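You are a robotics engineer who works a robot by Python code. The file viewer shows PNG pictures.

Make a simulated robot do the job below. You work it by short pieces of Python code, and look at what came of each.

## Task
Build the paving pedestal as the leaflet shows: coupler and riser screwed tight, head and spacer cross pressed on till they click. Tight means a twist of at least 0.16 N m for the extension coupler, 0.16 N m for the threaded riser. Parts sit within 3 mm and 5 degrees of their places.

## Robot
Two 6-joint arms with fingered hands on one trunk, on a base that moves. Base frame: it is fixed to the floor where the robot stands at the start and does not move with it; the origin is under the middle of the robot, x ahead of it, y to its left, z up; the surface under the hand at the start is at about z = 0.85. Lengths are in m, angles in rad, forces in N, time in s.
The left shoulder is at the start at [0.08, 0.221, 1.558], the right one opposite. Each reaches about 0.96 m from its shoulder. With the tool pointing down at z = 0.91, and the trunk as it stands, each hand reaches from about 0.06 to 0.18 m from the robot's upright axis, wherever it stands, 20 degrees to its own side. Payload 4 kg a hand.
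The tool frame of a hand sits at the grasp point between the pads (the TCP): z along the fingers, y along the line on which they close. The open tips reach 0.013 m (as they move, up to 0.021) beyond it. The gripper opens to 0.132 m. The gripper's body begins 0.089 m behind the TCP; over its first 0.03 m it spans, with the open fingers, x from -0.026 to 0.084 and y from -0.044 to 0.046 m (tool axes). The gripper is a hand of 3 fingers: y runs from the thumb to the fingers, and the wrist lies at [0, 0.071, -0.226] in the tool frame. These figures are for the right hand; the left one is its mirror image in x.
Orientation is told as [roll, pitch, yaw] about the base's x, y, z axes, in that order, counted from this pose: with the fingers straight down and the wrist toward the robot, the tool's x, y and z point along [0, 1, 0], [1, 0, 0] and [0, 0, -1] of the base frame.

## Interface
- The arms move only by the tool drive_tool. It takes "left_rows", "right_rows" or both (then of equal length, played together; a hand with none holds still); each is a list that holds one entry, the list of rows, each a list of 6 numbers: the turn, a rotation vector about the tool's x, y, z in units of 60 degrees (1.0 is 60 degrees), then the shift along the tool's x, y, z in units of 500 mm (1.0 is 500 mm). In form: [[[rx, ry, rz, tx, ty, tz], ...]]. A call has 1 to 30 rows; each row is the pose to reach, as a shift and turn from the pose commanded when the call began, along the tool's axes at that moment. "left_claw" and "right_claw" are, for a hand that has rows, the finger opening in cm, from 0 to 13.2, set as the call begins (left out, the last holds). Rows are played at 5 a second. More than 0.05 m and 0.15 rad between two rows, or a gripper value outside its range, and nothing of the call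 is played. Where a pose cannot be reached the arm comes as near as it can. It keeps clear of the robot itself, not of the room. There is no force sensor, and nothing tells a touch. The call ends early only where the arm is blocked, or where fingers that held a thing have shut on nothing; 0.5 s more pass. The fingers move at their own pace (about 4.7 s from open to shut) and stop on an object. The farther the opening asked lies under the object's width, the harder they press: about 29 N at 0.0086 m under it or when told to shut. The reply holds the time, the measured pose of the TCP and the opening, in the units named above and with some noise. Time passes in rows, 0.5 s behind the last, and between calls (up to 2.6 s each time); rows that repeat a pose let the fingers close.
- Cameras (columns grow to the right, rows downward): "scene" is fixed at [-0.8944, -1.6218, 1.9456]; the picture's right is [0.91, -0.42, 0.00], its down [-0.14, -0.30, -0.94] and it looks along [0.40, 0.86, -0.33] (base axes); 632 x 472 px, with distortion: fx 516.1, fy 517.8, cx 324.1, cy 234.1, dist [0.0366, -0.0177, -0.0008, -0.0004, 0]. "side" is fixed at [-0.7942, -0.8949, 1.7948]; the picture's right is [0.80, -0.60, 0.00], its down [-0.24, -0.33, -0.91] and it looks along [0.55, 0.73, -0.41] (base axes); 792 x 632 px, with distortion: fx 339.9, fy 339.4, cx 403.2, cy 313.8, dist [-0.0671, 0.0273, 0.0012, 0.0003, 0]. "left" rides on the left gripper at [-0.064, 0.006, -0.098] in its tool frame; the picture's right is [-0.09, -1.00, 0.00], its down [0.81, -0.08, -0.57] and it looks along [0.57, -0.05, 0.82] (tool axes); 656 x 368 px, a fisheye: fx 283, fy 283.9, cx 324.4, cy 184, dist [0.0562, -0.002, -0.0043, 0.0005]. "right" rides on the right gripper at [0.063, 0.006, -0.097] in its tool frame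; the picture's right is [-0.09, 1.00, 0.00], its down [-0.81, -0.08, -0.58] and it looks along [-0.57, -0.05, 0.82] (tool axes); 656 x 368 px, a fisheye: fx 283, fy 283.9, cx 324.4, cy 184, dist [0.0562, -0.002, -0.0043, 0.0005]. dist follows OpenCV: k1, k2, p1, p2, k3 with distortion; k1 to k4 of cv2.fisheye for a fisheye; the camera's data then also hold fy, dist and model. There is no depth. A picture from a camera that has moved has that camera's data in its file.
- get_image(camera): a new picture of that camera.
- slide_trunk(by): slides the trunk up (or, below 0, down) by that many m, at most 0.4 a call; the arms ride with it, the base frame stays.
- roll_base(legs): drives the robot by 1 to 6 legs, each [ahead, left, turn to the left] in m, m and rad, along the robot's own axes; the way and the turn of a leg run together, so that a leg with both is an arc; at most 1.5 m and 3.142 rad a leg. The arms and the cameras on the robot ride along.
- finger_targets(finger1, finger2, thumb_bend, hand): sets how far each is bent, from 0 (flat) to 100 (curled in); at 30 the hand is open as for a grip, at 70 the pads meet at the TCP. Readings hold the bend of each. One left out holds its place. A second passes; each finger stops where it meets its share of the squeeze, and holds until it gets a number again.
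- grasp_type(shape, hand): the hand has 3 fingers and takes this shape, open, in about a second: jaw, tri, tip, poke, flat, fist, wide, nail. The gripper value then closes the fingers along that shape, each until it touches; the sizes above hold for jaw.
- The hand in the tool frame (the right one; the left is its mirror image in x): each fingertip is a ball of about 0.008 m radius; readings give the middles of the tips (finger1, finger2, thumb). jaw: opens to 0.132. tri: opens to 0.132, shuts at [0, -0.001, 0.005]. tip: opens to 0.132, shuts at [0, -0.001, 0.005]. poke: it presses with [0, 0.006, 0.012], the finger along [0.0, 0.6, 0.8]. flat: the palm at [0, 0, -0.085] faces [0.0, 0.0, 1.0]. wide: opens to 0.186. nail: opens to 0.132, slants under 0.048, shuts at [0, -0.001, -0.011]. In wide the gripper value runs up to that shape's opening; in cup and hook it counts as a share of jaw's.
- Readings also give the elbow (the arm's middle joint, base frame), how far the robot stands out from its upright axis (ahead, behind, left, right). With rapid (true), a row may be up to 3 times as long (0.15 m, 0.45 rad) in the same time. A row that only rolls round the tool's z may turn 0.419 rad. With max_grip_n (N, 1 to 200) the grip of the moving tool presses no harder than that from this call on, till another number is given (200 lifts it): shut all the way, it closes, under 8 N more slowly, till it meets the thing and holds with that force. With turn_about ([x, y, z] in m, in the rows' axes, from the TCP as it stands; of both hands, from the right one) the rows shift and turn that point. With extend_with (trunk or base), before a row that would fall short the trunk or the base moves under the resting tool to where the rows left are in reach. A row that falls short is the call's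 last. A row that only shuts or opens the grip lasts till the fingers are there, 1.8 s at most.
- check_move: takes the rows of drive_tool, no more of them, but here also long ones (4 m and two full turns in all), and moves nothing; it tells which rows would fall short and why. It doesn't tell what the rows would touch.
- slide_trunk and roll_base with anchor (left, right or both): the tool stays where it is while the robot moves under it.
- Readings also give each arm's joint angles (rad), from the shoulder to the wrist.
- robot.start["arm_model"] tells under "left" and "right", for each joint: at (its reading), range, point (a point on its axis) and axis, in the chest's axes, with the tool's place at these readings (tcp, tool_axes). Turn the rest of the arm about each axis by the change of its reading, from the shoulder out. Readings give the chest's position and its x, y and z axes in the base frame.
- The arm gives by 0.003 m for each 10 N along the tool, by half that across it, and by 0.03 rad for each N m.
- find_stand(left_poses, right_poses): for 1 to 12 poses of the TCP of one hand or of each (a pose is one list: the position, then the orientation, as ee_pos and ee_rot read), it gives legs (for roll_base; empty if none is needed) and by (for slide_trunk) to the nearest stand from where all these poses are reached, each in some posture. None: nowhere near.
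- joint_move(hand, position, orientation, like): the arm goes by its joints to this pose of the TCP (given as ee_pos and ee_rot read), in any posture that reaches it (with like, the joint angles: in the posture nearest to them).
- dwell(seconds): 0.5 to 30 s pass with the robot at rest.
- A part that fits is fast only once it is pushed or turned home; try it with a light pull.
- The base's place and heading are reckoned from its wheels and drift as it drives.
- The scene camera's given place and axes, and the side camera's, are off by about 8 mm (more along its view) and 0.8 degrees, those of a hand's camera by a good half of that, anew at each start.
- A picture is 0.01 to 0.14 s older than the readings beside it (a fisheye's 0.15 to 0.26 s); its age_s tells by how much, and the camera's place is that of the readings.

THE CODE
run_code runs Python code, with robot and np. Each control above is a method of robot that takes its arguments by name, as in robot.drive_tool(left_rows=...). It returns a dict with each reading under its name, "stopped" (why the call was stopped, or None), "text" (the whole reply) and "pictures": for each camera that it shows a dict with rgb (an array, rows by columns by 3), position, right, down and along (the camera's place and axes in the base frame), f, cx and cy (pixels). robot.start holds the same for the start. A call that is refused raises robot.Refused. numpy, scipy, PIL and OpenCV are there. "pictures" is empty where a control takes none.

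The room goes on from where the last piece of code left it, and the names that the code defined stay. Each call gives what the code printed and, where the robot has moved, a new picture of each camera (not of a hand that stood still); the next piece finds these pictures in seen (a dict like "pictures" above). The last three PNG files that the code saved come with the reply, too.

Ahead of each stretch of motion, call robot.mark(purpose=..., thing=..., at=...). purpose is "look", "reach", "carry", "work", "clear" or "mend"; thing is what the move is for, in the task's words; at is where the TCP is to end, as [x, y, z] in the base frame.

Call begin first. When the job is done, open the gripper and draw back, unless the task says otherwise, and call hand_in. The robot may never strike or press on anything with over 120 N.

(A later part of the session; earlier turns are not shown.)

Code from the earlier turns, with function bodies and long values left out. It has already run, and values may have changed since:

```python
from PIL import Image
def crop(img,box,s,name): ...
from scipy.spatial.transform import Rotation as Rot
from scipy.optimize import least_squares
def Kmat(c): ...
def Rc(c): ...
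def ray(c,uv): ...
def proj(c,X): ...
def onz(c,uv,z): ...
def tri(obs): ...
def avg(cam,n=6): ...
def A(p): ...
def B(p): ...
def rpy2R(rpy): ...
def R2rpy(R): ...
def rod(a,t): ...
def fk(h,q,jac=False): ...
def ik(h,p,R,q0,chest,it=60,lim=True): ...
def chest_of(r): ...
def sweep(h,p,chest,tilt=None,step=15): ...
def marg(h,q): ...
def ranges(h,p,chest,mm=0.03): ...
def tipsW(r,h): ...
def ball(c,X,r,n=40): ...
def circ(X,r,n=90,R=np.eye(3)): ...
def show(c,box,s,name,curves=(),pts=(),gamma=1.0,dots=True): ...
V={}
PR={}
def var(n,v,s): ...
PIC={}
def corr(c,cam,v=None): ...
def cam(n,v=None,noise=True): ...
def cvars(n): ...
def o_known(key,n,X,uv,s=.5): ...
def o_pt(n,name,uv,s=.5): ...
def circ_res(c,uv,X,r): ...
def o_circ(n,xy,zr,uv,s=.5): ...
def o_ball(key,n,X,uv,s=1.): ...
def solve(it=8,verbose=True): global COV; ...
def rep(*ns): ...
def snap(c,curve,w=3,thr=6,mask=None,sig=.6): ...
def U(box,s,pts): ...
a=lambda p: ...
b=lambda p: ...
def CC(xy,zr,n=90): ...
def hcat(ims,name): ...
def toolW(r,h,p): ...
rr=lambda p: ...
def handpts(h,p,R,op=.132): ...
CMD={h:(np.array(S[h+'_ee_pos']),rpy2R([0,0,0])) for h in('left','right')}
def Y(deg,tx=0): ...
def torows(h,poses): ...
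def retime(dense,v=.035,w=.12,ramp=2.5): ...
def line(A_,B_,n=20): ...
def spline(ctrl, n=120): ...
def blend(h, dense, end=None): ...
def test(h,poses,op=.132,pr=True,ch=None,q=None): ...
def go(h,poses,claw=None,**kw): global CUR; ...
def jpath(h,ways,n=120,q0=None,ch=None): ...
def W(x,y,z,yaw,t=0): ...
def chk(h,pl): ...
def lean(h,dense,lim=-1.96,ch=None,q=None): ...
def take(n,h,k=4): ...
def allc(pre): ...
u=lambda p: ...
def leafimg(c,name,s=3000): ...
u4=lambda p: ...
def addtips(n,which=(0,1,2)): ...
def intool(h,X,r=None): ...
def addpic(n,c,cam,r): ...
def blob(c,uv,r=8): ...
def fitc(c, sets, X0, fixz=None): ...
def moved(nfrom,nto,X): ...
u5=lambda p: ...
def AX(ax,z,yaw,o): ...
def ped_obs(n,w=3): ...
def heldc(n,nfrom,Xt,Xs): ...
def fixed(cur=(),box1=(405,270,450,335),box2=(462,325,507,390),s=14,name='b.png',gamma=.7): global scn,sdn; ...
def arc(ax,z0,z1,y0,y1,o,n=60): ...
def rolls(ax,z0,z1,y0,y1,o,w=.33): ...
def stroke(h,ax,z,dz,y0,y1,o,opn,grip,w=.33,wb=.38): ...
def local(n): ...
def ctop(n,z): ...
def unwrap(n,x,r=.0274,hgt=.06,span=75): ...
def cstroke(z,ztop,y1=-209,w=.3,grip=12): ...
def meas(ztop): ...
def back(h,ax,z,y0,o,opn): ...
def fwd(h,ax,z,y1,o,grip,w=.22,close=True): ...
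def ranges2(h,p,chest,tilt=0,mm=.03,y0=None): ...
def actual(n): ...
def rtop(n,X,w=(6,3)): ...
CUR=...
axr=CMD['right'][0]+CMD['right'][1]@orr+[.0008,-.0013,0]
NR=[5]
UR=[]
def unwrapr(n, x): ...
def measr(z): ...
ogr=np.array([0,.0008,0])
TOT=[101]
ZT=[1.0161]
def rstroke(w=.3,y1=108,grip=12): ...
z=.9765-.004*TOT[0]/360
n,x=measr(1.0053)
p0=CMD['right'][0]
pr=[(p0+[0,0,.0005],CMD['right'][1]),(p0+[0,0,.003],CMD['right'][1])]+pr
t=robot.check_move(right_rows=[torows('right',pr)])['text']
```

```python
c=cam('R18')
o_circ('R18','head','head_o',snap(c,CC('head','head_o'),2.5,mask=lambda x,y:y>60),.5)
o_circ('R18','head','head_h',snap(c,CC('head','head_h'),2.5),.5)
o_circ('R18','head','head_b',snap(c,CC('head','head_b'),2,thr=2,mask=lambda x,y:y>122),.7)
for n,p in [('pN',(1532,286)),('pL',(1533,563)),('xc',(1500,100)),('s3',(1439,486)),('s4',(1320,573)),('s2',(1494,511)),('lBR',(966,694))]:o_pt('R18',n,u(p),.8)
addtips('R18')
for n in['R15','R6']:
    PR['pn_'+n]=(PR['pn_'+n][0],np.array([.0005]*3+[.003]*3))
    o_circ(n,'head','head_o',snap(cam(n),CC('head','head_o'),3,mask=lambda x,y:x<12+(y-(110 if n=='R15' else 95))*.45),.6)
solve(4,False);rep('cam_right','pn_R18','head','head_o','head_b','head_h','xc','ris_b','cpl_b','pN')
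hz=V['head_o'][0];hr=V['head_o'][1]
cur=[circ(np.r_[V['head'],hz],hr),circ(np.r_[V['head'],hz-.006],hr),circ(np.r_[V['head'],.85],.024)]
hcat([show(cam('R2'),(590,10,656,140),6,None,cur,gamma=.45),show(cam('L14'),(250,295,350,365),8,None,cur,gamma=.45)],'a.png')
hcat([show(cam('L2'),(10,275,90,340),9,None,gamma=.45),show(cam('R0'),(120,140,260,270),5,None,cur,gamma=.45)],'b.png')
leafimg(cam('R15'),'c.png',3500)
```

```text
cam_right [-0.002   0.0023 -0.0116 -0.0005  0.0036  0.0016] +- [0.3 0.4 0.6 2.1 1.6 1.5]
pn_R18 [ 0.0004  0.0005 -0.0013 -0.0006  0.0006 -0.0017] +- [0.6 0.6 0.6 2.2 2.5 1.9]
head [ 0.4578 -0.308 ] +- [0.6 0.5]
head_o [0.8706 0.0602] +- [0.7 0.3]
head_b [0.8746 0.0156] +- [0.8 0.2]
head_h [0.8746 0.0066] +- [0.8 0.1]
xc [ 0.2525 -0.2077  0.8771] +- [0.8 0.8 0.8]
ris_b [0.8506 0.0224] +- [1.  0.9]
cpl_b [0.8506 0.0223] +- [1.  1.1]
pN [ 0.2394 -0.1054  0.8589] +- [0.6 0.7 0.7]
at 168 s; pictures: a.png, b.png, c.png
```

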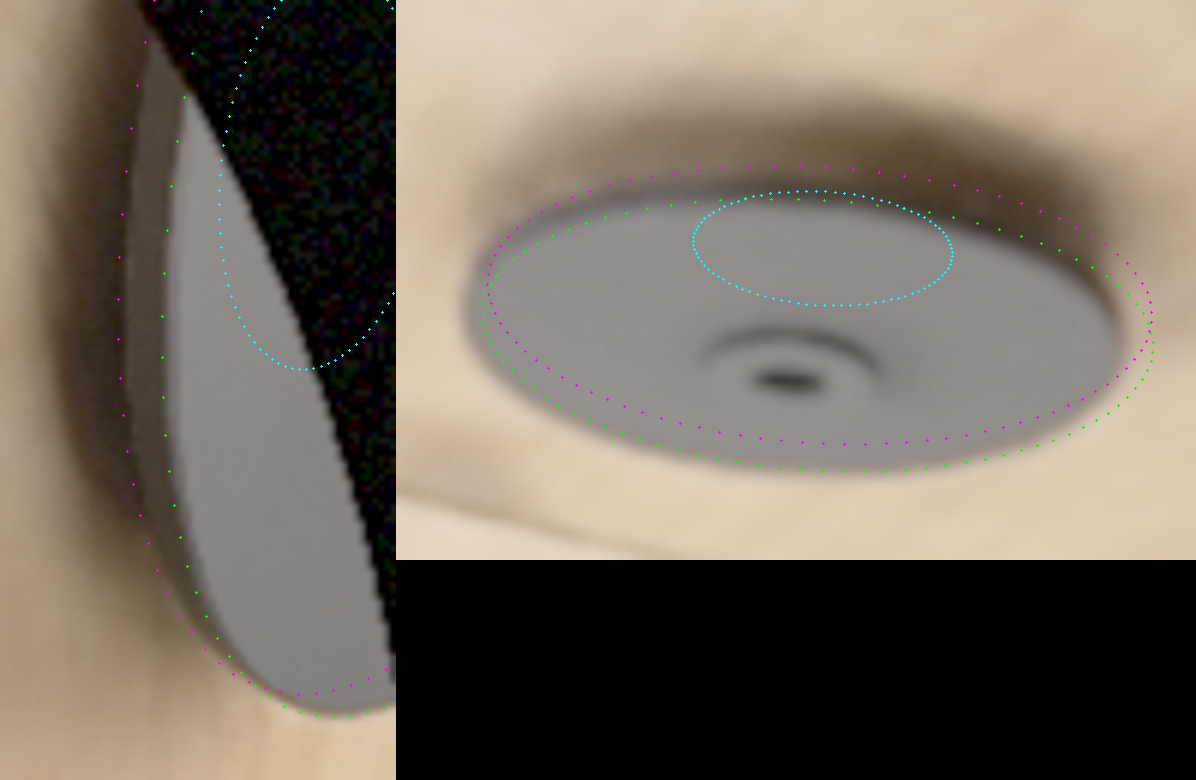

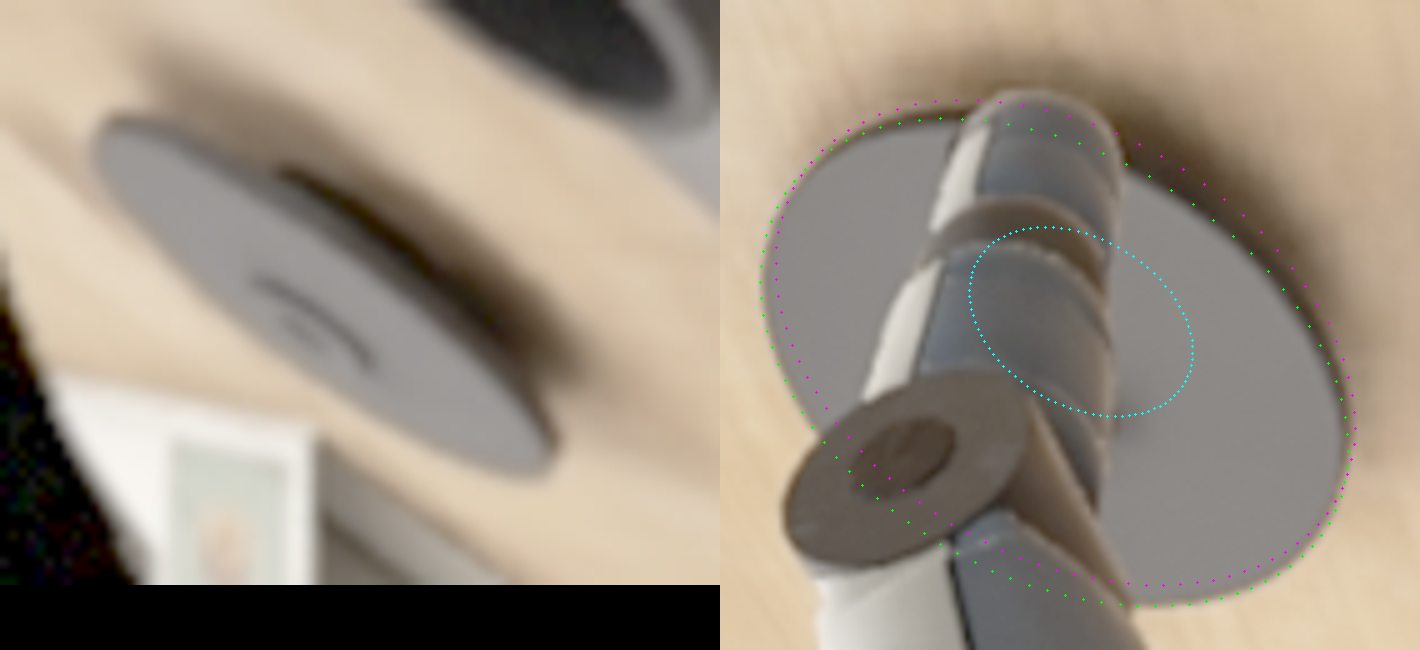

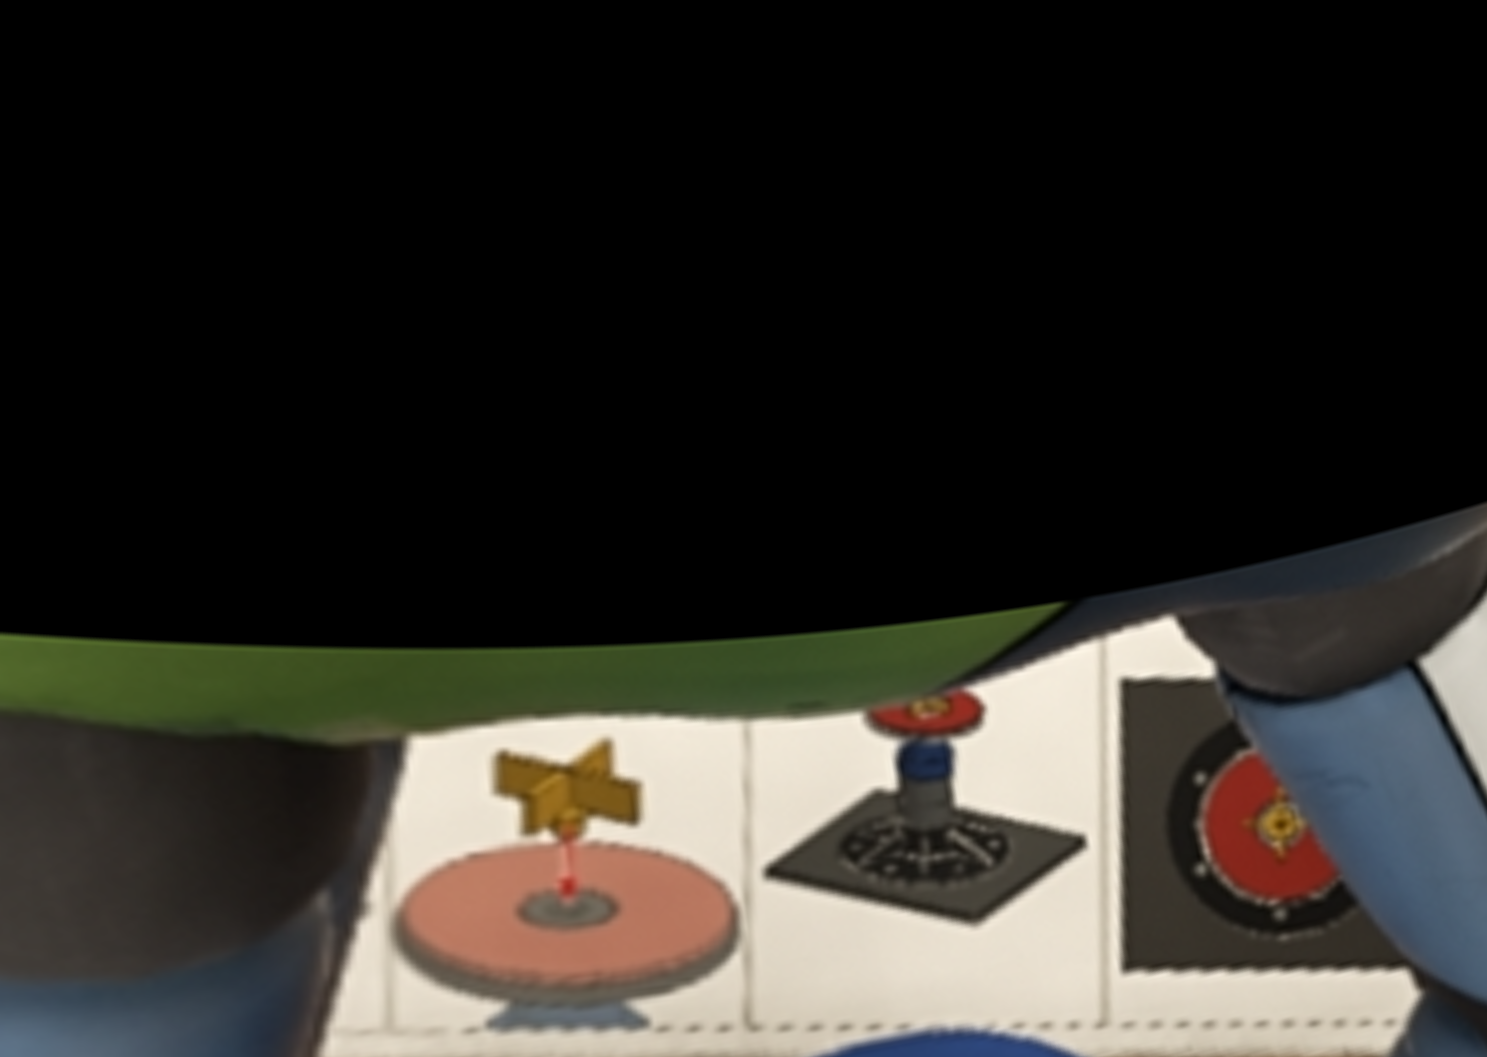

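```python
off=CMD['right'][0]-actual('R18')[0];g=np.r_[V['head'],.8727]+off;print(off,g)
go('right',retime(line(CMD['right'],(g,Y(138))),.018))
take('R19','right');c=cam('R19')
def htop(n,X,w=(5,3),pr=True):
    c=cam(n);x=np.array(X,float)
    for k in w:
        s1=snap(c,circ(x,.0602,180),k,thr=3,mask=lambda x_,y:y>225 and 215<x_<440);s2=snap(c,circ(x+[0,0,.004],.0066,40),k,thr=3)
        s3=snap(c,circ(x,.0602,180),k,thr=3,mask=lambda x_,y:y<110)
        x,e=fitc(c,[(s1,0,.0602),(s2,.004,.0066),(s3,-.003,.0602)],x)
    if pr:print(n,'head top',x,e,len(s1),len(s2),len(s3))
    return x
xh=htop('R19',np.r_[V['head'],.8706]);print('in tool',intool('right',xh))
show(c,(0,0,656,368),2.4,'a.png',[circ(xh,.0602),circ(xh+[0,0,.004],.0066)],gamma=.7);
it=intool('right',xh)
if abs(it[0])<.002 and abs(it[1])<.003 and 0<it[2]<.0035:
    go('right',[CMD['right']],claw=0,max_grip_n=28)
    take('R20','right');xh=htop('R20',xh);print('in tool',intool('right',xh))
    show(cam('R20'),(0,0,656,368),2.4,'a.png',[circ(xh,.0602),circ(xh+[0,0,.004],.0066)],gamma=.7);
```

```text
[0.0014 0.0014 0.0008] [ 0.4592 -0.3066  0.8735]
t 169.7 stopped None pos [0.4582, -0.3075, 0.8747] rpy [ -0.1  -0.1 137.9] err mm [-1.  -0.9  1.2] mrad [ 2.2 -0.6 -2.6] open 0.1321 [[0.0125, 0.0744, 0.0052], [-0.0109, 0.0747, 0.0058], [-0.0001, -0.075, 0.0049]] q [0.12, -0.098, 0.0, 1.454, -0.525, -0.827, -2.269] chest [0.0026, 0.0004, 1.5873]
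R19 head top [ 0.458  -0.3107  0.8711] 0.52 48 40 64
in tool [ 0.0025 -0.002   0.0036]
at 170 s; pictures: scene, right, side, a.png
```

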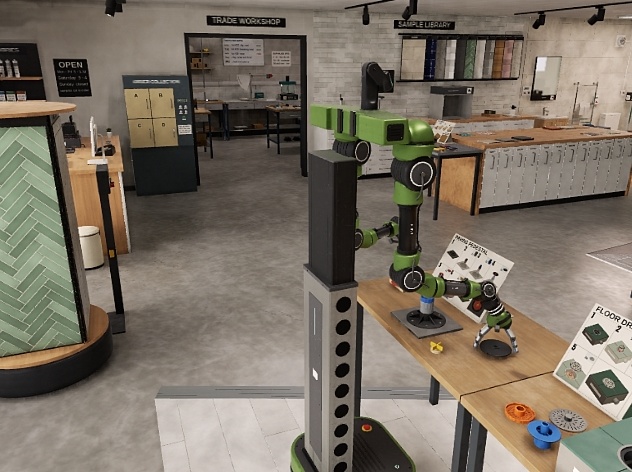

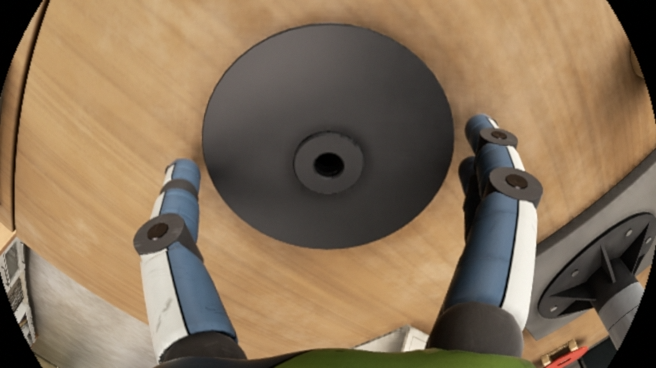

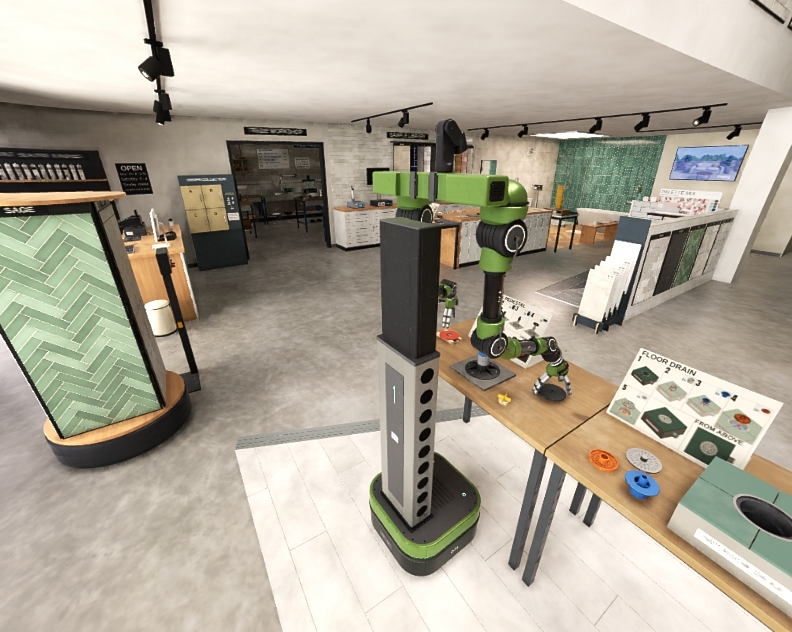

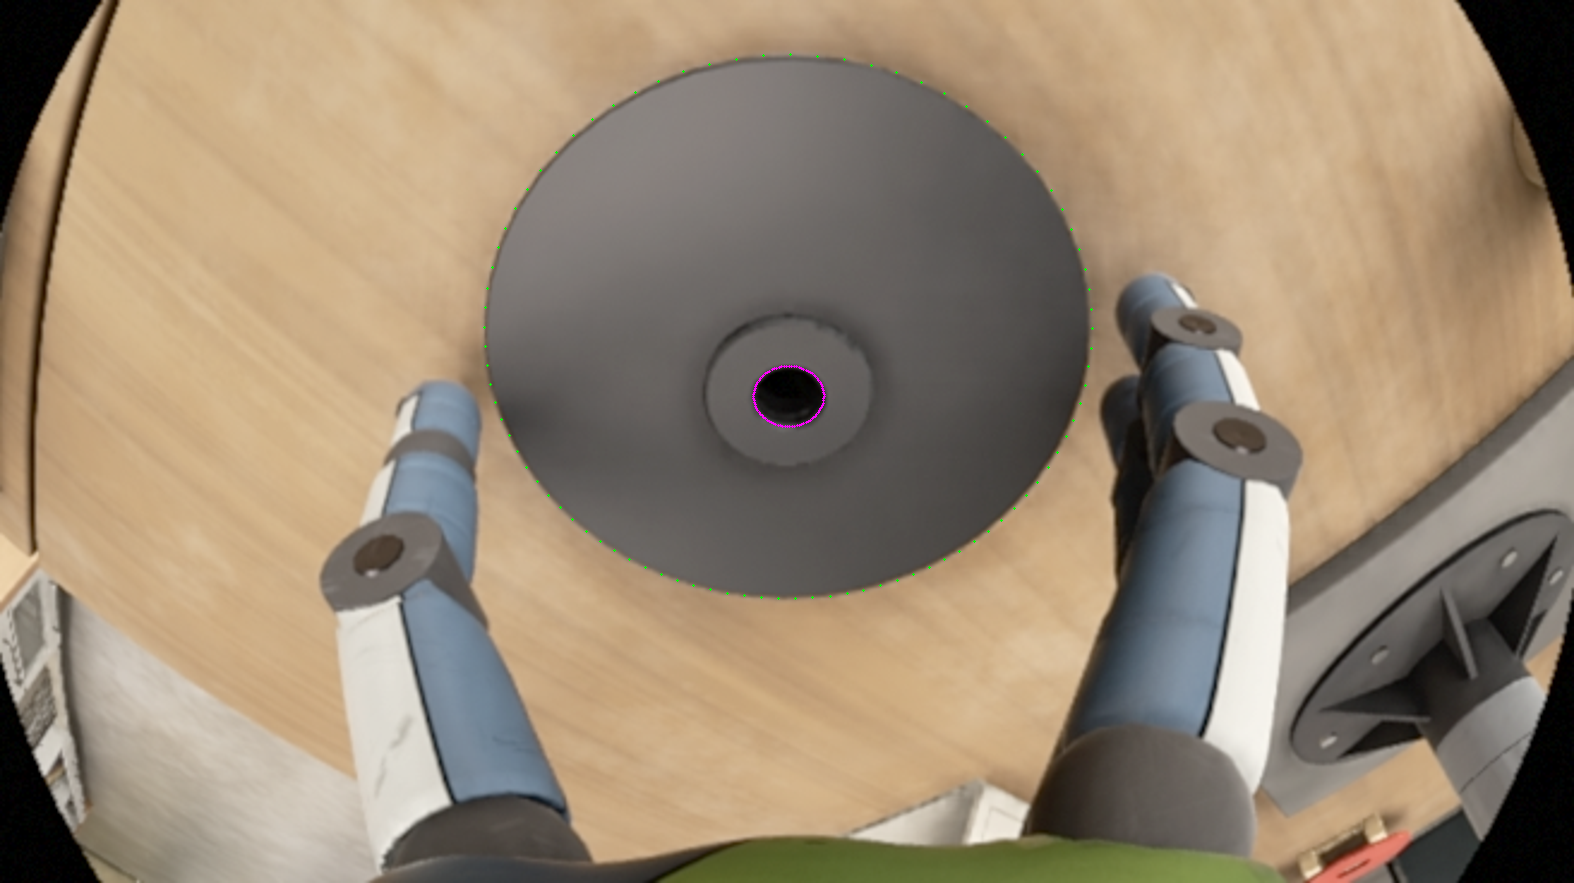

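```python
g=CMD['right'][0]+CMD['right'][1]@[.0024,-.0016,.0016]
go('right',[(g,Y(138))],claw=12.8)
go('right',[CMD['right']],claw=0,max_grip_n=28)
take('R20','right');xh=htop('R20',xh);print('in tool',intool('right',xh))
def fit6(n,X,sets,w=(3,2)):
    # sets: (dz,r,mask); gives centre and tilt
    c=cam(n);x=np.r_[X,0,0]
    def tc(x):
        M=Rot.from_rotvec([x[3],x[4],0]).as_matrix();o=dict(c);o['position']=M.T@(c['position']-x[:3])
        for k in('right','down','along'):o[k]=M.T@c[k]
        return o
    for k in w:
        ob=[(snap(tc(x),circ([0,0,dz],r,180 if r>.03 else 50),k,thr=3,mask=m),dz,r) for dz,r,m in sets]
        s=least_squares(lambda x:np.concatenate([circ_res(tc(x),uv,np.array([0,0,dz]),r) for uv,dz,r in ob if len(uv)]),x,loss='soft_l1',f_scale=.7,x_scale=[.001]*3+[.01]*2);x=s.x
    print(n,'centre',x[:3],'tilt deg',np.degrees(x[3:]).round(2),'rms',np.std(s.fun).round(2));return x
HS=[(0,.0602,lambda x,y:y>110 and(y>215 or 212<x<440)),(.004,.0066,None),(-.003,.0602,lambda x,y:y<100)]
fit6('R19',[.458,-.3107,.8711],HS);x20=fit6('R20',xh,HS)
show(cam('R20'),(0,0,656,368),2.4,'a.png',[circ(xh,.0602),circ(xh+[0,0,.004],.0066)],gamma=.7);
```

```text
t 170.4 stopped None pos [0.458, -0.3097, 0.872] rpy [ -0.1  -0.1 137.9] err mm [-0.8 -0.2  0.1] mrad [ 2.2 -0.6 -2.6] open 0.129 [[0.0112, 0.0701, 0.006], [-0.0117, 0.0708, 0.0058], [-0.0001, -0.0727, 0.0054]] q [0.129, -0.096, 0.0, 1.445, -0.524, -0.817, -2.274] chest [0.0025, 0.0004, 1.5873]
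t 172.0 stopped None pos [0.4579, -0.3096, 0.8723] rpy [ -0.1  -0.1 137.9] err mm [-0.9 -0.1  0.4] mrad [ 2.2 -0.6 -2.6] open 0.1122 [[0.0121, 0.0639, 0.0051], [-0.0123, 0.0645, 0.0056], [0.0, -0.0639, 0.0043]] q [0.131, -0.098, 0.0, 1.447, -0.524, -0.817, -2.276] chest [0.0026, 0.0004, 1.5873]
R20 head top [ 0.4578 -0.3107  0.872 ] 0.56 54 39 60
in tool [ 0.0009 -0.0007  0.0003]
R19 centre [ 0.458  -0.3106  0.8711] tilt deg [-0.41 -0.16] rms 0.41
R20 centre [ 0.4577 -0.3107  0.8721] tilt deg [-0.62 -0.01] rms 0.38
at 172 s; pictures: scene, right, side, a.png
```

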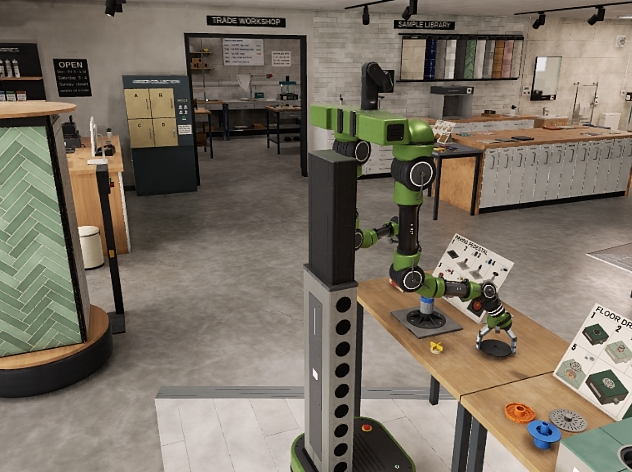

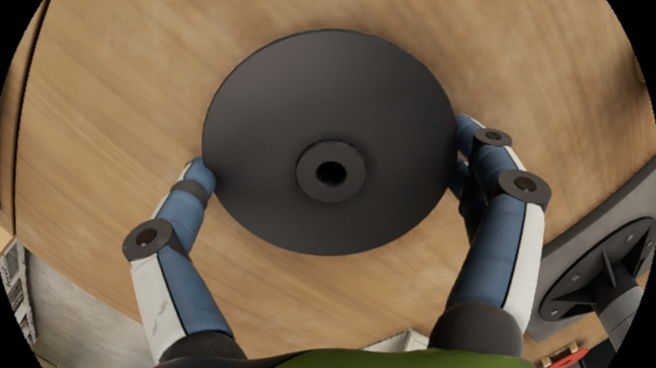

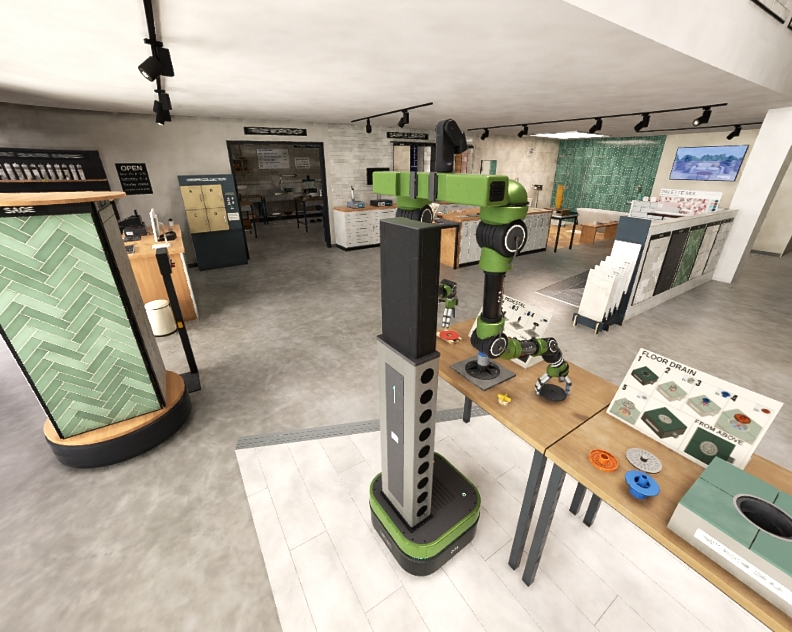

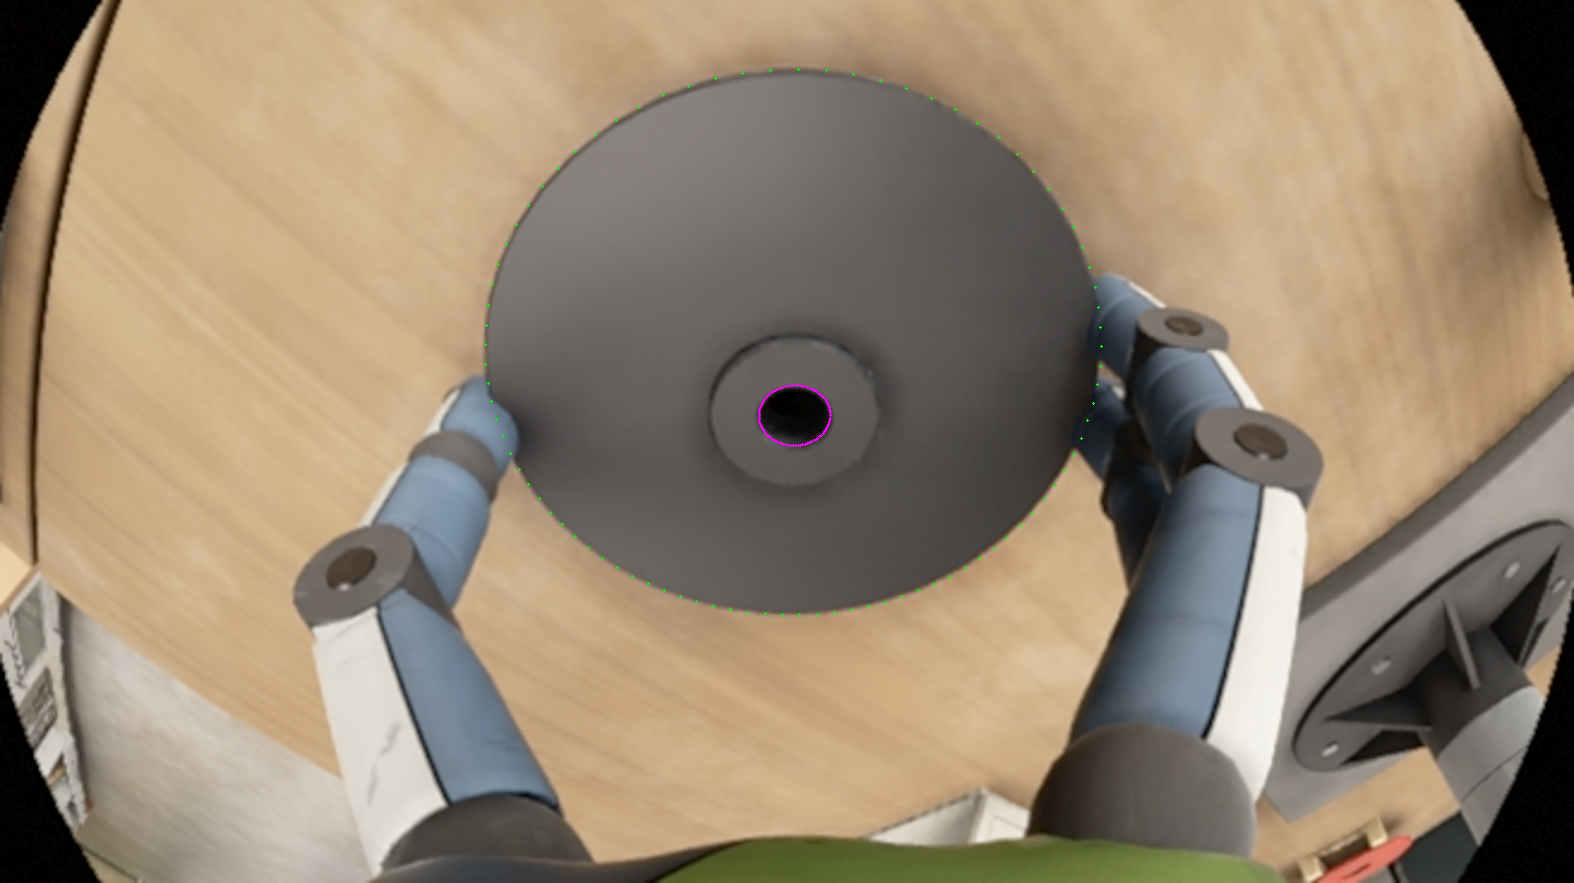

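```python
oh=np.array([.0007,-.0005,0])
p0=CMD['right'][0];tg=AX(axr,1.046,138,oh)[0];print(axr,tg)
pr=retime(blend('right',spline([[*p0,138,0],[p0[0]-.005,p0[1]+.01,1.0,138,0],[.39,-.10,1.07,138,0],[*tg,138,0]])),.035,.13,ramp=3)
test('right',pr);t=robot.check_move(right_rows=[torows('right',pr)])['text'];print(t)
if t.startswith('every'):
    robot.mark(purpose='carry',thing='head',at=[float(tg[0]),float(tg[1]),1.014])
    go('right',pr)
    take('R21','right');X=moved('R20','R21',xh);x21=fit6('R21',X,HS);print(X)
    show(cam('R21'),(0,0,656,368),2.4,'a.png',allc(['ped'])+[circ(x21[:3],.0602)],pts=proj(cam('R21'),[V[k] for k in['pL','pN','pR','pF','lBL','lBR']]),gamma=.7)
    fixed([circ(x21[:3],.0602,40),circ(np.r_[V['ped'],1.0055],.0189,20)],box1=(405,255,450,320),box2=(462,310,507,375))
```

```text
[0.3556 0.0072 1.022 ] [0.3557 0.008  1.046 ]
[ 0.458 -0.308  0.883] [  0.   0. 138.] [ 0.12 -0.11  0.    1.49 -0.51 -0.85 -2.3 ] e0.0000 m0.70 leaf0.191 zmin0.870
[ 0.457 -0.305  0.905] [  0.   0. 138.] [ 0.11 -0.13  0.    1.58 -0.49 -0.92 -2.33] e0.0000 m0.67 leaf0.193 zmin0.892
[ 0.454 -0.297  0.937] [  0.   0. 138.] [ 0.09 -0.15  0.    1.7  -0.47 -1.01 -2.35] e0.0000 m0.65 leaf0.199 zmin0.924
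[ 0.449 -0.283  0.967] [  0.   0. 138.] [ 0.05 -0.17  0.    1.81 -0.47 -1.11 -2.36] e0.0000 m0.65 leaf0.207 zmin0.954
[ 0.443 -0.264  0.994] [  0.   0. 138.] [-0.01 -0.19  0.    1.9  -0.49 -1.2  -2.34] e0.0000 m0.66 leaf0.214 zmin0.981
[ 0.435 -0.239  1.015] [  0.   0. 138.] [-0.1  -0.21  0.    1.98 -0.52 -1.29 -2.29] e0.0000 m0.59 leaf0.218 zmin1.002
[ 0.426 -0.211  1.031] [  0.   0. 138.] [-0.19 -0.22  0.    2.03 -0.55 -1.38 -2.23] e0.0000 m0.54 leaf0.205 zmin1.018
[ 0.416 -0.181  1.041] [  0.   0. 138.] [-0.3  -0.22  0.    2.06 -0.59 -1.46 -2.16] e0.0000 m0.50 leaf0.193 zmin1.028
[ 0.406 -0.15   1.049] [  0.   0. 138.] [-0.41 -0.21  0.    2.08 -0.62 -1.54 -2.09] e0.0000 m0.47 leaf0.186 zmin1.036
[ 0.396 -0.119  1.054] [  0.   0. 138.] [-0.52 -0.19  0.    2.08 -0.66 -1.62 -2.01] e0.0000 m0.39 leaf0.183 zmin1.041
[ 0.386 -0.087  1.056] [  0.   0. 138.] [-0.62 -0.17  0.    2.06 -0.68 -1.69 -1.94] e0.0000 m0.32 leaf0.184 zmin1.043
[ 0.376 -0.055  1.055] [  0.   0. 138.] [-0.72 -0.14  0.    2.03 -0.7  -1.74 -1.87] e0.0000 m0.26 leaf0.190 zmin1.042
[ 0.366 -0.023  1.052] [  0.   0. 138.] [-0.81 -0.1   0.    1.98 -0.72 -1.79 -1.8 ] e0.0000 m0.21 leaf0.199 zmin1.039
[ 0.359 -0.002  1.048] [  0.   0. 138.] [-0.87 -0.07  0.    1.94 -0.72 -1.82 -1.75] e0.0000 m0.19 leaf0.205 zmin1.035
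[0.356 0.008 1.046] [  0.   0. 138.] [-0.89 -0.06  0.    1.92 -0.73 -1.83 -1.72] e0.0000 m0.18 leaf0.207 zmin1.033
every row is in reach
right fingertips at the last pose, as now bent (base frame): [[0.299, 0.041, 1.041], [0.315, 0.06, 1.04], [0.403, -0.036, 1.042]]
t 176.0 stopped None pos [0.3546, 0.0086, 1.0473] rpy [ -0.1  -0.1 137.9] err mm [-1.1  0.6  1.3] mrad [ 2.2 -0.6 -2.6] open 0.1122 [[0.0121, 0.0639, 0.0051], [-0.0123, 0.0645, 0.0056], [0.0, -0.0639, 0.0043]] q [-0.894, -0.065, 0.0, 1.925, -0.726, -1.827, -1.716] chest [0.0026, 0.0009, 1.5879]
R21 centre [0.3561 0.0063 1.0465] tilt deg [-0.66  0.33] rms 0.54
[0.3561 0.0063 1.0461]
at 176 s; pictures: scene, right, side, a.png, b.png
```

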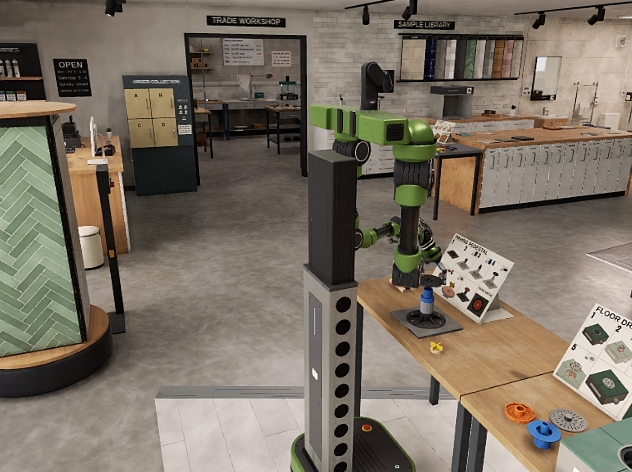

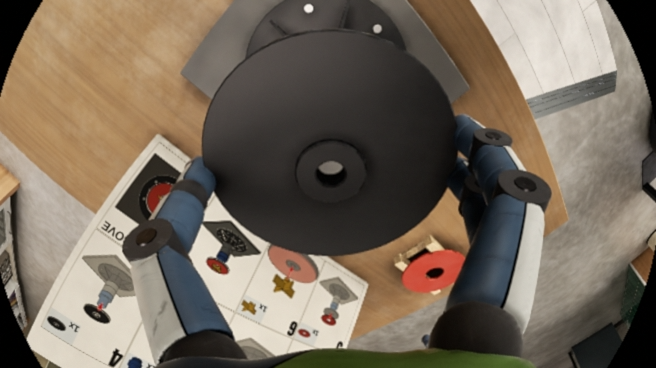

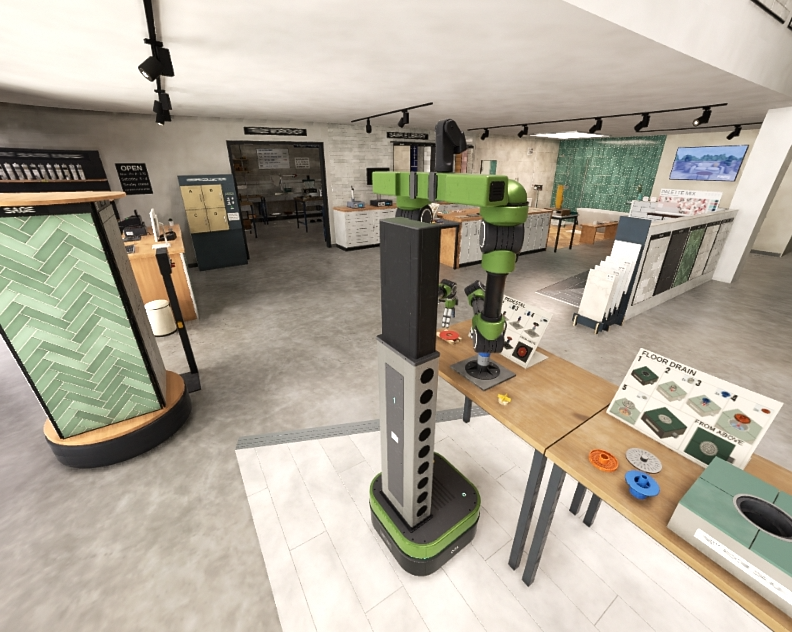

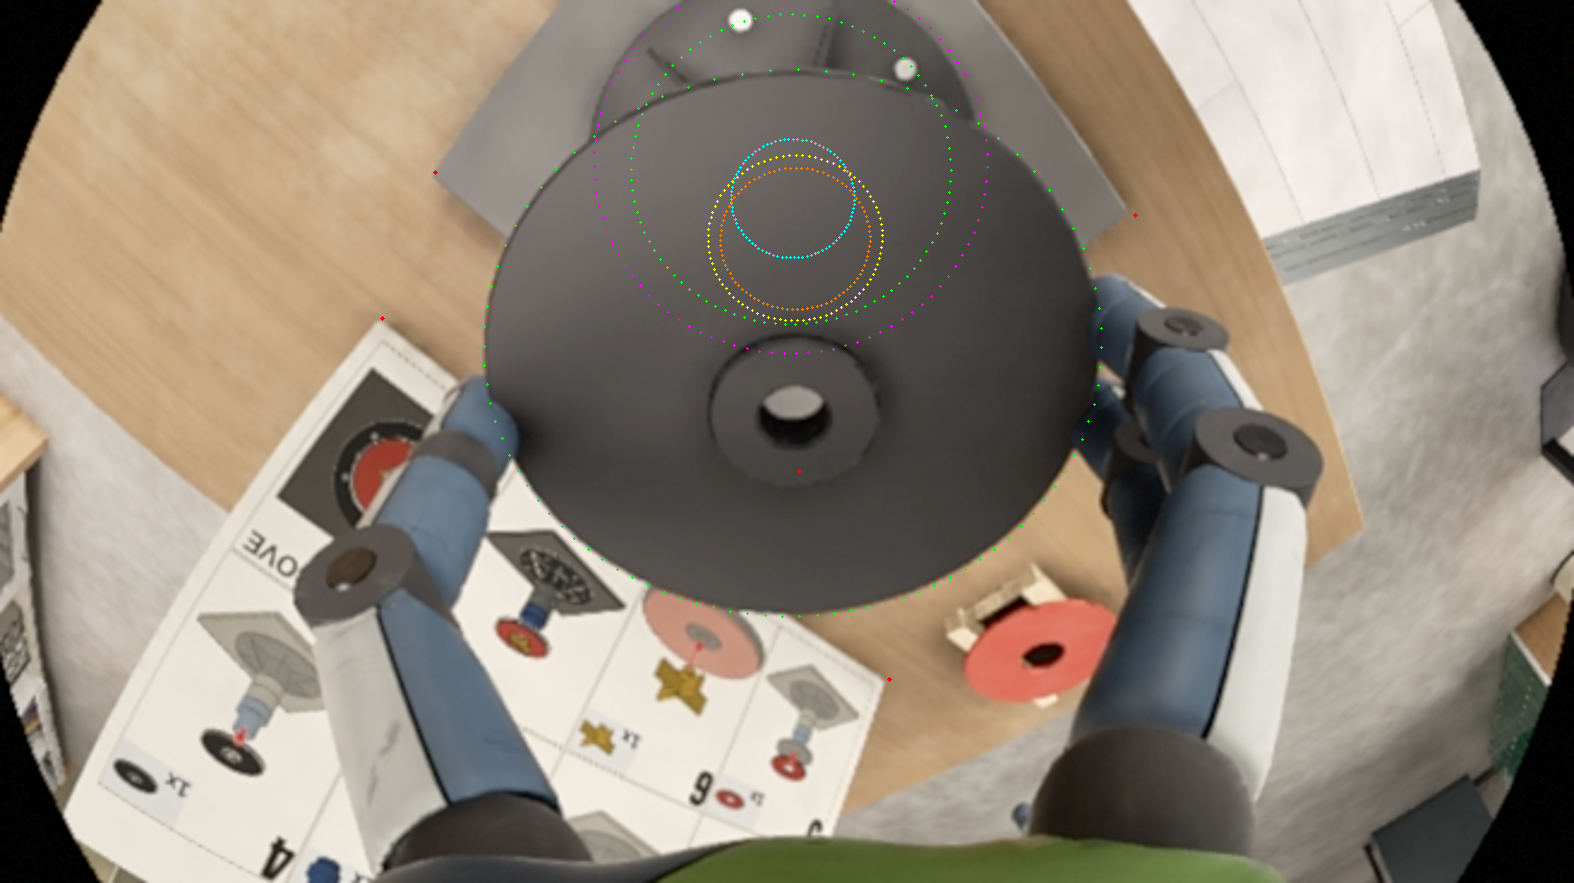

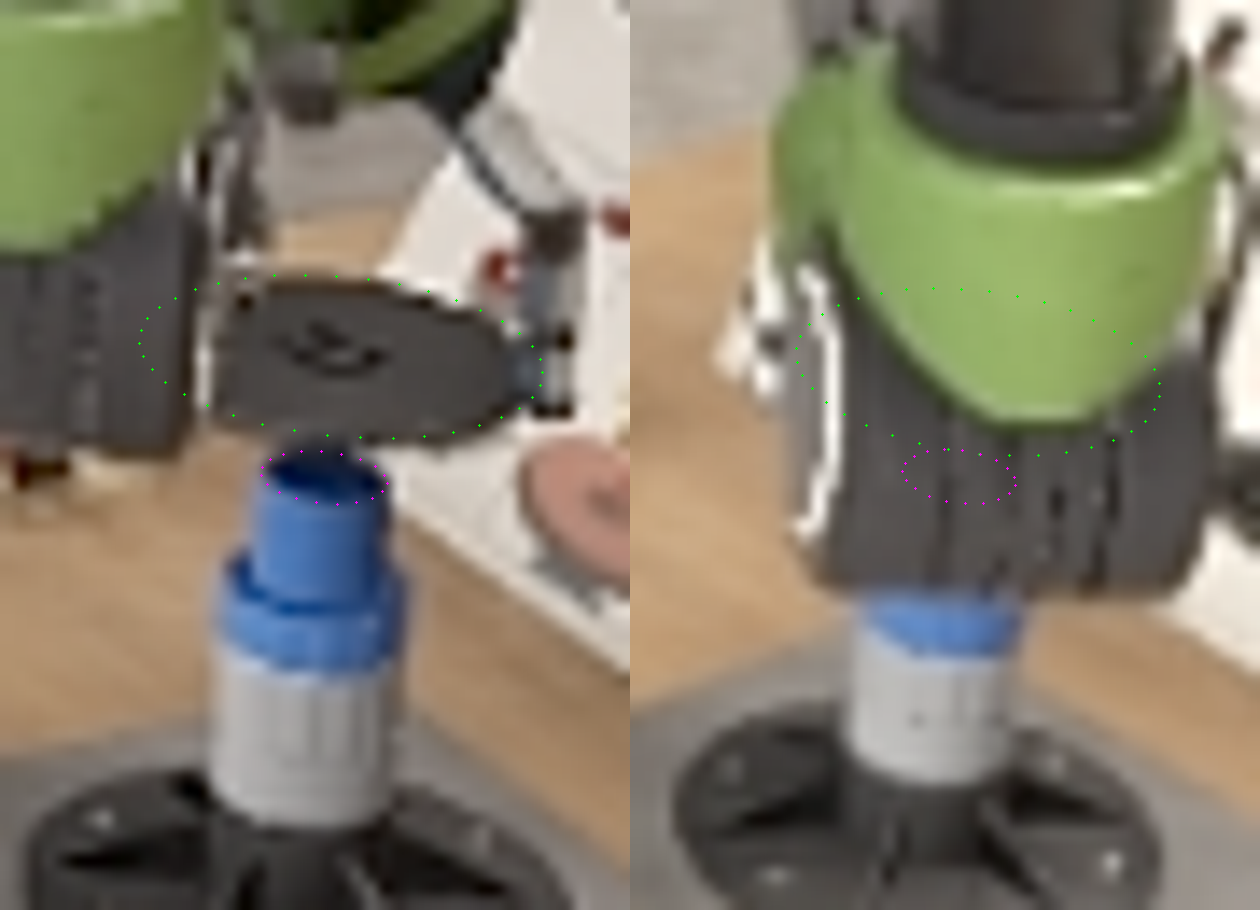

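```python
MT={}
for h in('left','right'):
    ps=[];rs=[]
    for n,p in PIC.items():
        if p['cam']==h:
            Rt=rpy2R(p['r'][h+'_ee_rot']);ps.append((p['c']['position']-p['r'][h+'_ee_pos'])@Rt);rs.append(Rc(p['c'])@Rt)
    m=Rot.from_matrix(rs).mean();print(h,np.mean(ps,0),np.std(ps,0),np.std((Rot.from_matrix(rs)*m.inv()).as_rotvec(),0));MT[h]=(np.mean(ps,0),m.as_matrix())
def remount(p):
    h=p['cam'];Rt=rpy2R(p['r'][h+'_ee_rot']);c=dict(p['c']);c['position']=np.array(p['r'][h+'_ee_pos'])+Rt@MT[h][0];c['right'],c['down'],c['along']=MT[h][1]@Rt.T;p['c']=c
for n,p in PIC.items():
    if p['cam'] in MT:remount(p);PR['pn_'+n]=(np.zeros(6),np.array([.0012]*3+[.003,.003,.003 if n in('L0','L1','L2','L3','L4','L22','L23','R0','R1','R2','R3','R4','R5','R18','R19','R20','R21') else .02]))
def take(n,h,k=4):
    c=avg(h,k);addpic(n,c,h,CUR);remount(PIC[n]);return PIC[n]['c']
def screws(n,ps,r=7):
    c=cam(n)
    for uv in ps:
        k=np.argmin([np.linalg.norm(proj(c,V['s%d'%i])-uv) for i in range(6)]);o_pt(n,'s%d'%k,blob(c,uv,r),.3)
screws('R21',u([(740,20),(905,69)]))
for n,p in [('pR',(435,174)),('pL',(1127,212)),('lBR',(383,321)),('lBL',(884,681))]:o_pt('R21',n,u(p),.7)
o_circ('R21','ped','ped_d',snap(cam('R21'),CC('ped','ped_d',150),3,mask=lambda x,y:y<44),.5)
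o_circ('R21','red','red_o',snap(cam('R21'),CC('red','red_o'),3,mask=lambda x,y:x<445 and y>265),.6)
var('ped_rt',[1.0056,.0189],[.002,.0003])
u3=lambda p:U((130,0),3.2,p)
screws('R17',u3([(353,292),(528,53),(841,113)]),9);o_pt('R17','pR',u3((56,379)),.7);o_pt('R17','pL',u3((1229,328)),.7)
for n in['R16','R17']:
    local(n);PR['pn_'+n]=(np.zeros(6),PR['pn_'+n][1])
    o_circ(n,'ped','ped_rt',snap(cam(n),circ(rtop(n,np.r_[V['ped'],1.0056]),.0189),2.5,thr=3),.6);o_circ(n,'ped','ped_d',snap(cam(n),CC('ped','ped_d',150),3,mask=lambda x,y:y<105),.5)
ped_obs('R16')
solve(5,False);print();rep('cam_right','cam_left','pn_R21','pn_R17','ped','ped_rt','head_o','red_o','ris_t')
HS=[(0,V['head_o'][1],HS[0][2]),HS[1],(-.003,V['head_o'][1],HS[2][2])]
x21=fit6('R21',x21[:3],HS,(5,3,2));pa,Ra=actual('R21');print('in tool',(x21[:3]-pa)@Ra,'cmd-actual',CMD['right'][0]-pa,np.degrees(R2rpy(Ra)))
rtop('R17',np.r_[V['ped'],1.0056])
```

```text
left [-0.0644  0.0058 -0.0988] [0.001  0.0008 0.001 ] [0.0015 0.0014 0.0015]
right [ 0.0629  0.0052 -0.0978] [0.0007 0.001  0.0009] [0.0011 0.0014 0.0013]
local 3 51 [-2.0953  1.0208  0.4623  0.6603  0.5099  0.2283]
R16 riser top [0.3541 0.0081 1.0057] 0.74
local 3 51 [ 0.0323  1.2768 -1.2     0.6649 -0.2604 11.2746]
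R17 riser top [0.3549 0.0077 1.0054] 0.67
screw 3 screw 5 
cam_right [-0.0012  0.0032 -0.0125 -0.0014  0.0033  0.0002] +- [0.3 0.3 0.5 1.8 1.4 1.4]
cam_left [ 0.0004  0.0013 -0.0014  0.0085  0.0061 -0.0037] +- [0.3 0.4 0.5 2.3 1.9 1.6]
pn_R21 [-0.0003  0.0002 -0.0003 -0.0043  0.0012 -0.0004] +- [0.6 0.5 0.6 2.  2.5 1.8]
pn_R17 [ 0.0005  0.0003 -0.0013  0.0003 -0.0016  0.0067] +- [0.4 0.4 0.5 1.8 2.  2.6]
ped [0.3545 0.0071] +- [0.4 0.4]
ped_rt [1.0072 0.0187] +- [0.6 0.1]
head_o [0.8715 0.0601] +- [0.7 0.3]
red_o [0.8698 0.0585] +- [0.7 0.2]
ris_t [0.9226 0.0188] +- [0.7 0.1]
R21 centre [0.3543 0.0093 1.0478] tilt deg [-0.98  0.45] rms 0.52
in tool [-0.0004  0.0004 -0.0008] cmd-actual [ 0.0013 -0.0007 -0.001 ] [  0.1132   0.0555 137.831 ]
R17 riser top [0.3548 0.0073 1.0068] 0.68
at 176 s; pictures: none, as the robot has not moved
```

```python
hp=CMD['right'][0]+[.0003,-.0019,0]
def HZ(z):return (np.r_[hp[:2],z],Y(138))
go('right',retime(line(CMD['right'],HZ(1.031)),.008,ramp=1.5)+retime(line(HZ(1.031),HZ(1.011)),.005,ramp=1))
def local2(n,ymax=44,corners=()):
    c=cam(n);g=c['rgb'].mean(2);ob=[(V[k],uv) for k,uv in corners]
    for k in range(6):
        uv=proj(c,V['s%d'%k]);x,y=np.round(uv[0]).astype(int)
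        if 12<x<640 and 8<=y<355:
            b_=blob(c,uv,8);x,y=np.round(b_[0]).astype(int)
            if y<7:continue
            ring=[g[int(round(y+7*np.sin(t))),int(round(x+7*np.cos(t)))] for t in np.linspace(0,6.28,16)]
            if g[y,x]>max(ring)+40 and min(ring)>np.median(ring)-25:ob.append((V['s%d'%k],blob(c,b_,7)))
    rim=snap(c,CC('ped','ped_d',150),4,mask=lambda x,y:y<ymax,thr=4)
    ed=[]
    for a_,b_ in[('pL','pN'),('pN','pR'),('pR','pF'),('pF','pL')]:
        L_=V[a_]+np.linspace(.03,.97,50)[:,None]*(V[b_]-V[a_]);s_=snap(c,L_,4,mask=lambda x,y:y<100 and ((x-330)/140)**2+((y-140)/122)**2>1,thr=6)
        if len(s_)>2:ed.append((V[a_],V[b_],s_))
    def f(x):
        V['pn_'+n][:]=x;c=cam(n);r=[((proj(c,X)-uv)/.3).ravel() for X,uv in ob]+[x/PR['pn_'+n][1]]
        if len(rim):r.append(circ_res(c,rim,np.r_[V['ped'],V['ped_d'][0]],V['ped_d'][1])/1.2)
        for A_,B_,s_ in ed:
            nn=np.cross(A_-c['position'],B_-c['position']);nn/=np.linalg.norm(nn);r.append(ray(c,s_)@nn*283/1.5)
        return np.concatenate(r)
    s=least_squares(f,np.zeros(6),loss='soft_l1',x_scale=.001);f(s.x);print('local2',len(ob),len(rim),[len(e[2]) for e in ed],s.x*1000)
    PR['pn_'+n]=(s.x.copy(),PR['pn_'+n][1])
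NR[0]=22
def meash(prev,xp):
    n='R%d'%NR[0];NR[0]+=1;take(n,'right');local2(n);x=fit6(n,moved(prev,n,xp[:3]),HS,(6,3,2));pa,Ra=actual(n);print('in tool',(x[:3]-pa)@Ra,'cmd-actual',CMD['right'][0]-pa)
    show(cam(n),(130,0,530,290),3.2,'a.png',[circ(x[:3],.0601)],gamma=.6);fixed(box1=(405,265,450,330),box2=(462,320,507,385));return n,x
local2('R21');x21=fit6('R21',x21[:3],HS)
n,x22=meash('R21',x21)
```

```text
t 177.9 stopped None pos [0.3549, 0.0057, 1.016] rpy [ -0.3  -0.1 137.8] err mm [-1.1 -0.4  5. ] mrad [ 5.1 -1.9 -3.6] open 0.1113 [[0.0121, 0.0639, 0.0051], [-0.0127, 0.0656, 0.0048], [0.0001, -0.063, 0.0039]] q [-0.888, -0.077, 0.0, 1.848, -0.71, -1.754, -1.656] chest [-0.0003, 0.001, 1.5875]
local2 2 29 [25, 22, 6] [-0.382  -0.4604 -1.7533 -0.7246 -0.5541 -2.5638]
R21 centre [0.3542 0.0087 1.0466] tilt deg [-0.36  0.67] rms 0.58
local2 2 28 [25, 22, 6] [-0.149   0.6605 -0.7697  0.2844 -0.7429 -2.3144]
R22 centre [0.3544 0.007  1.017 ] tilt deg [-0.47  0.36] rms 0.45
in tool [-0.0003  0.0007 -0.0018] cmd-actual [ 0.0012 -0.0002 -0.0042]
at 178 s; pictures: scene, right, side, a.png, b.png
```

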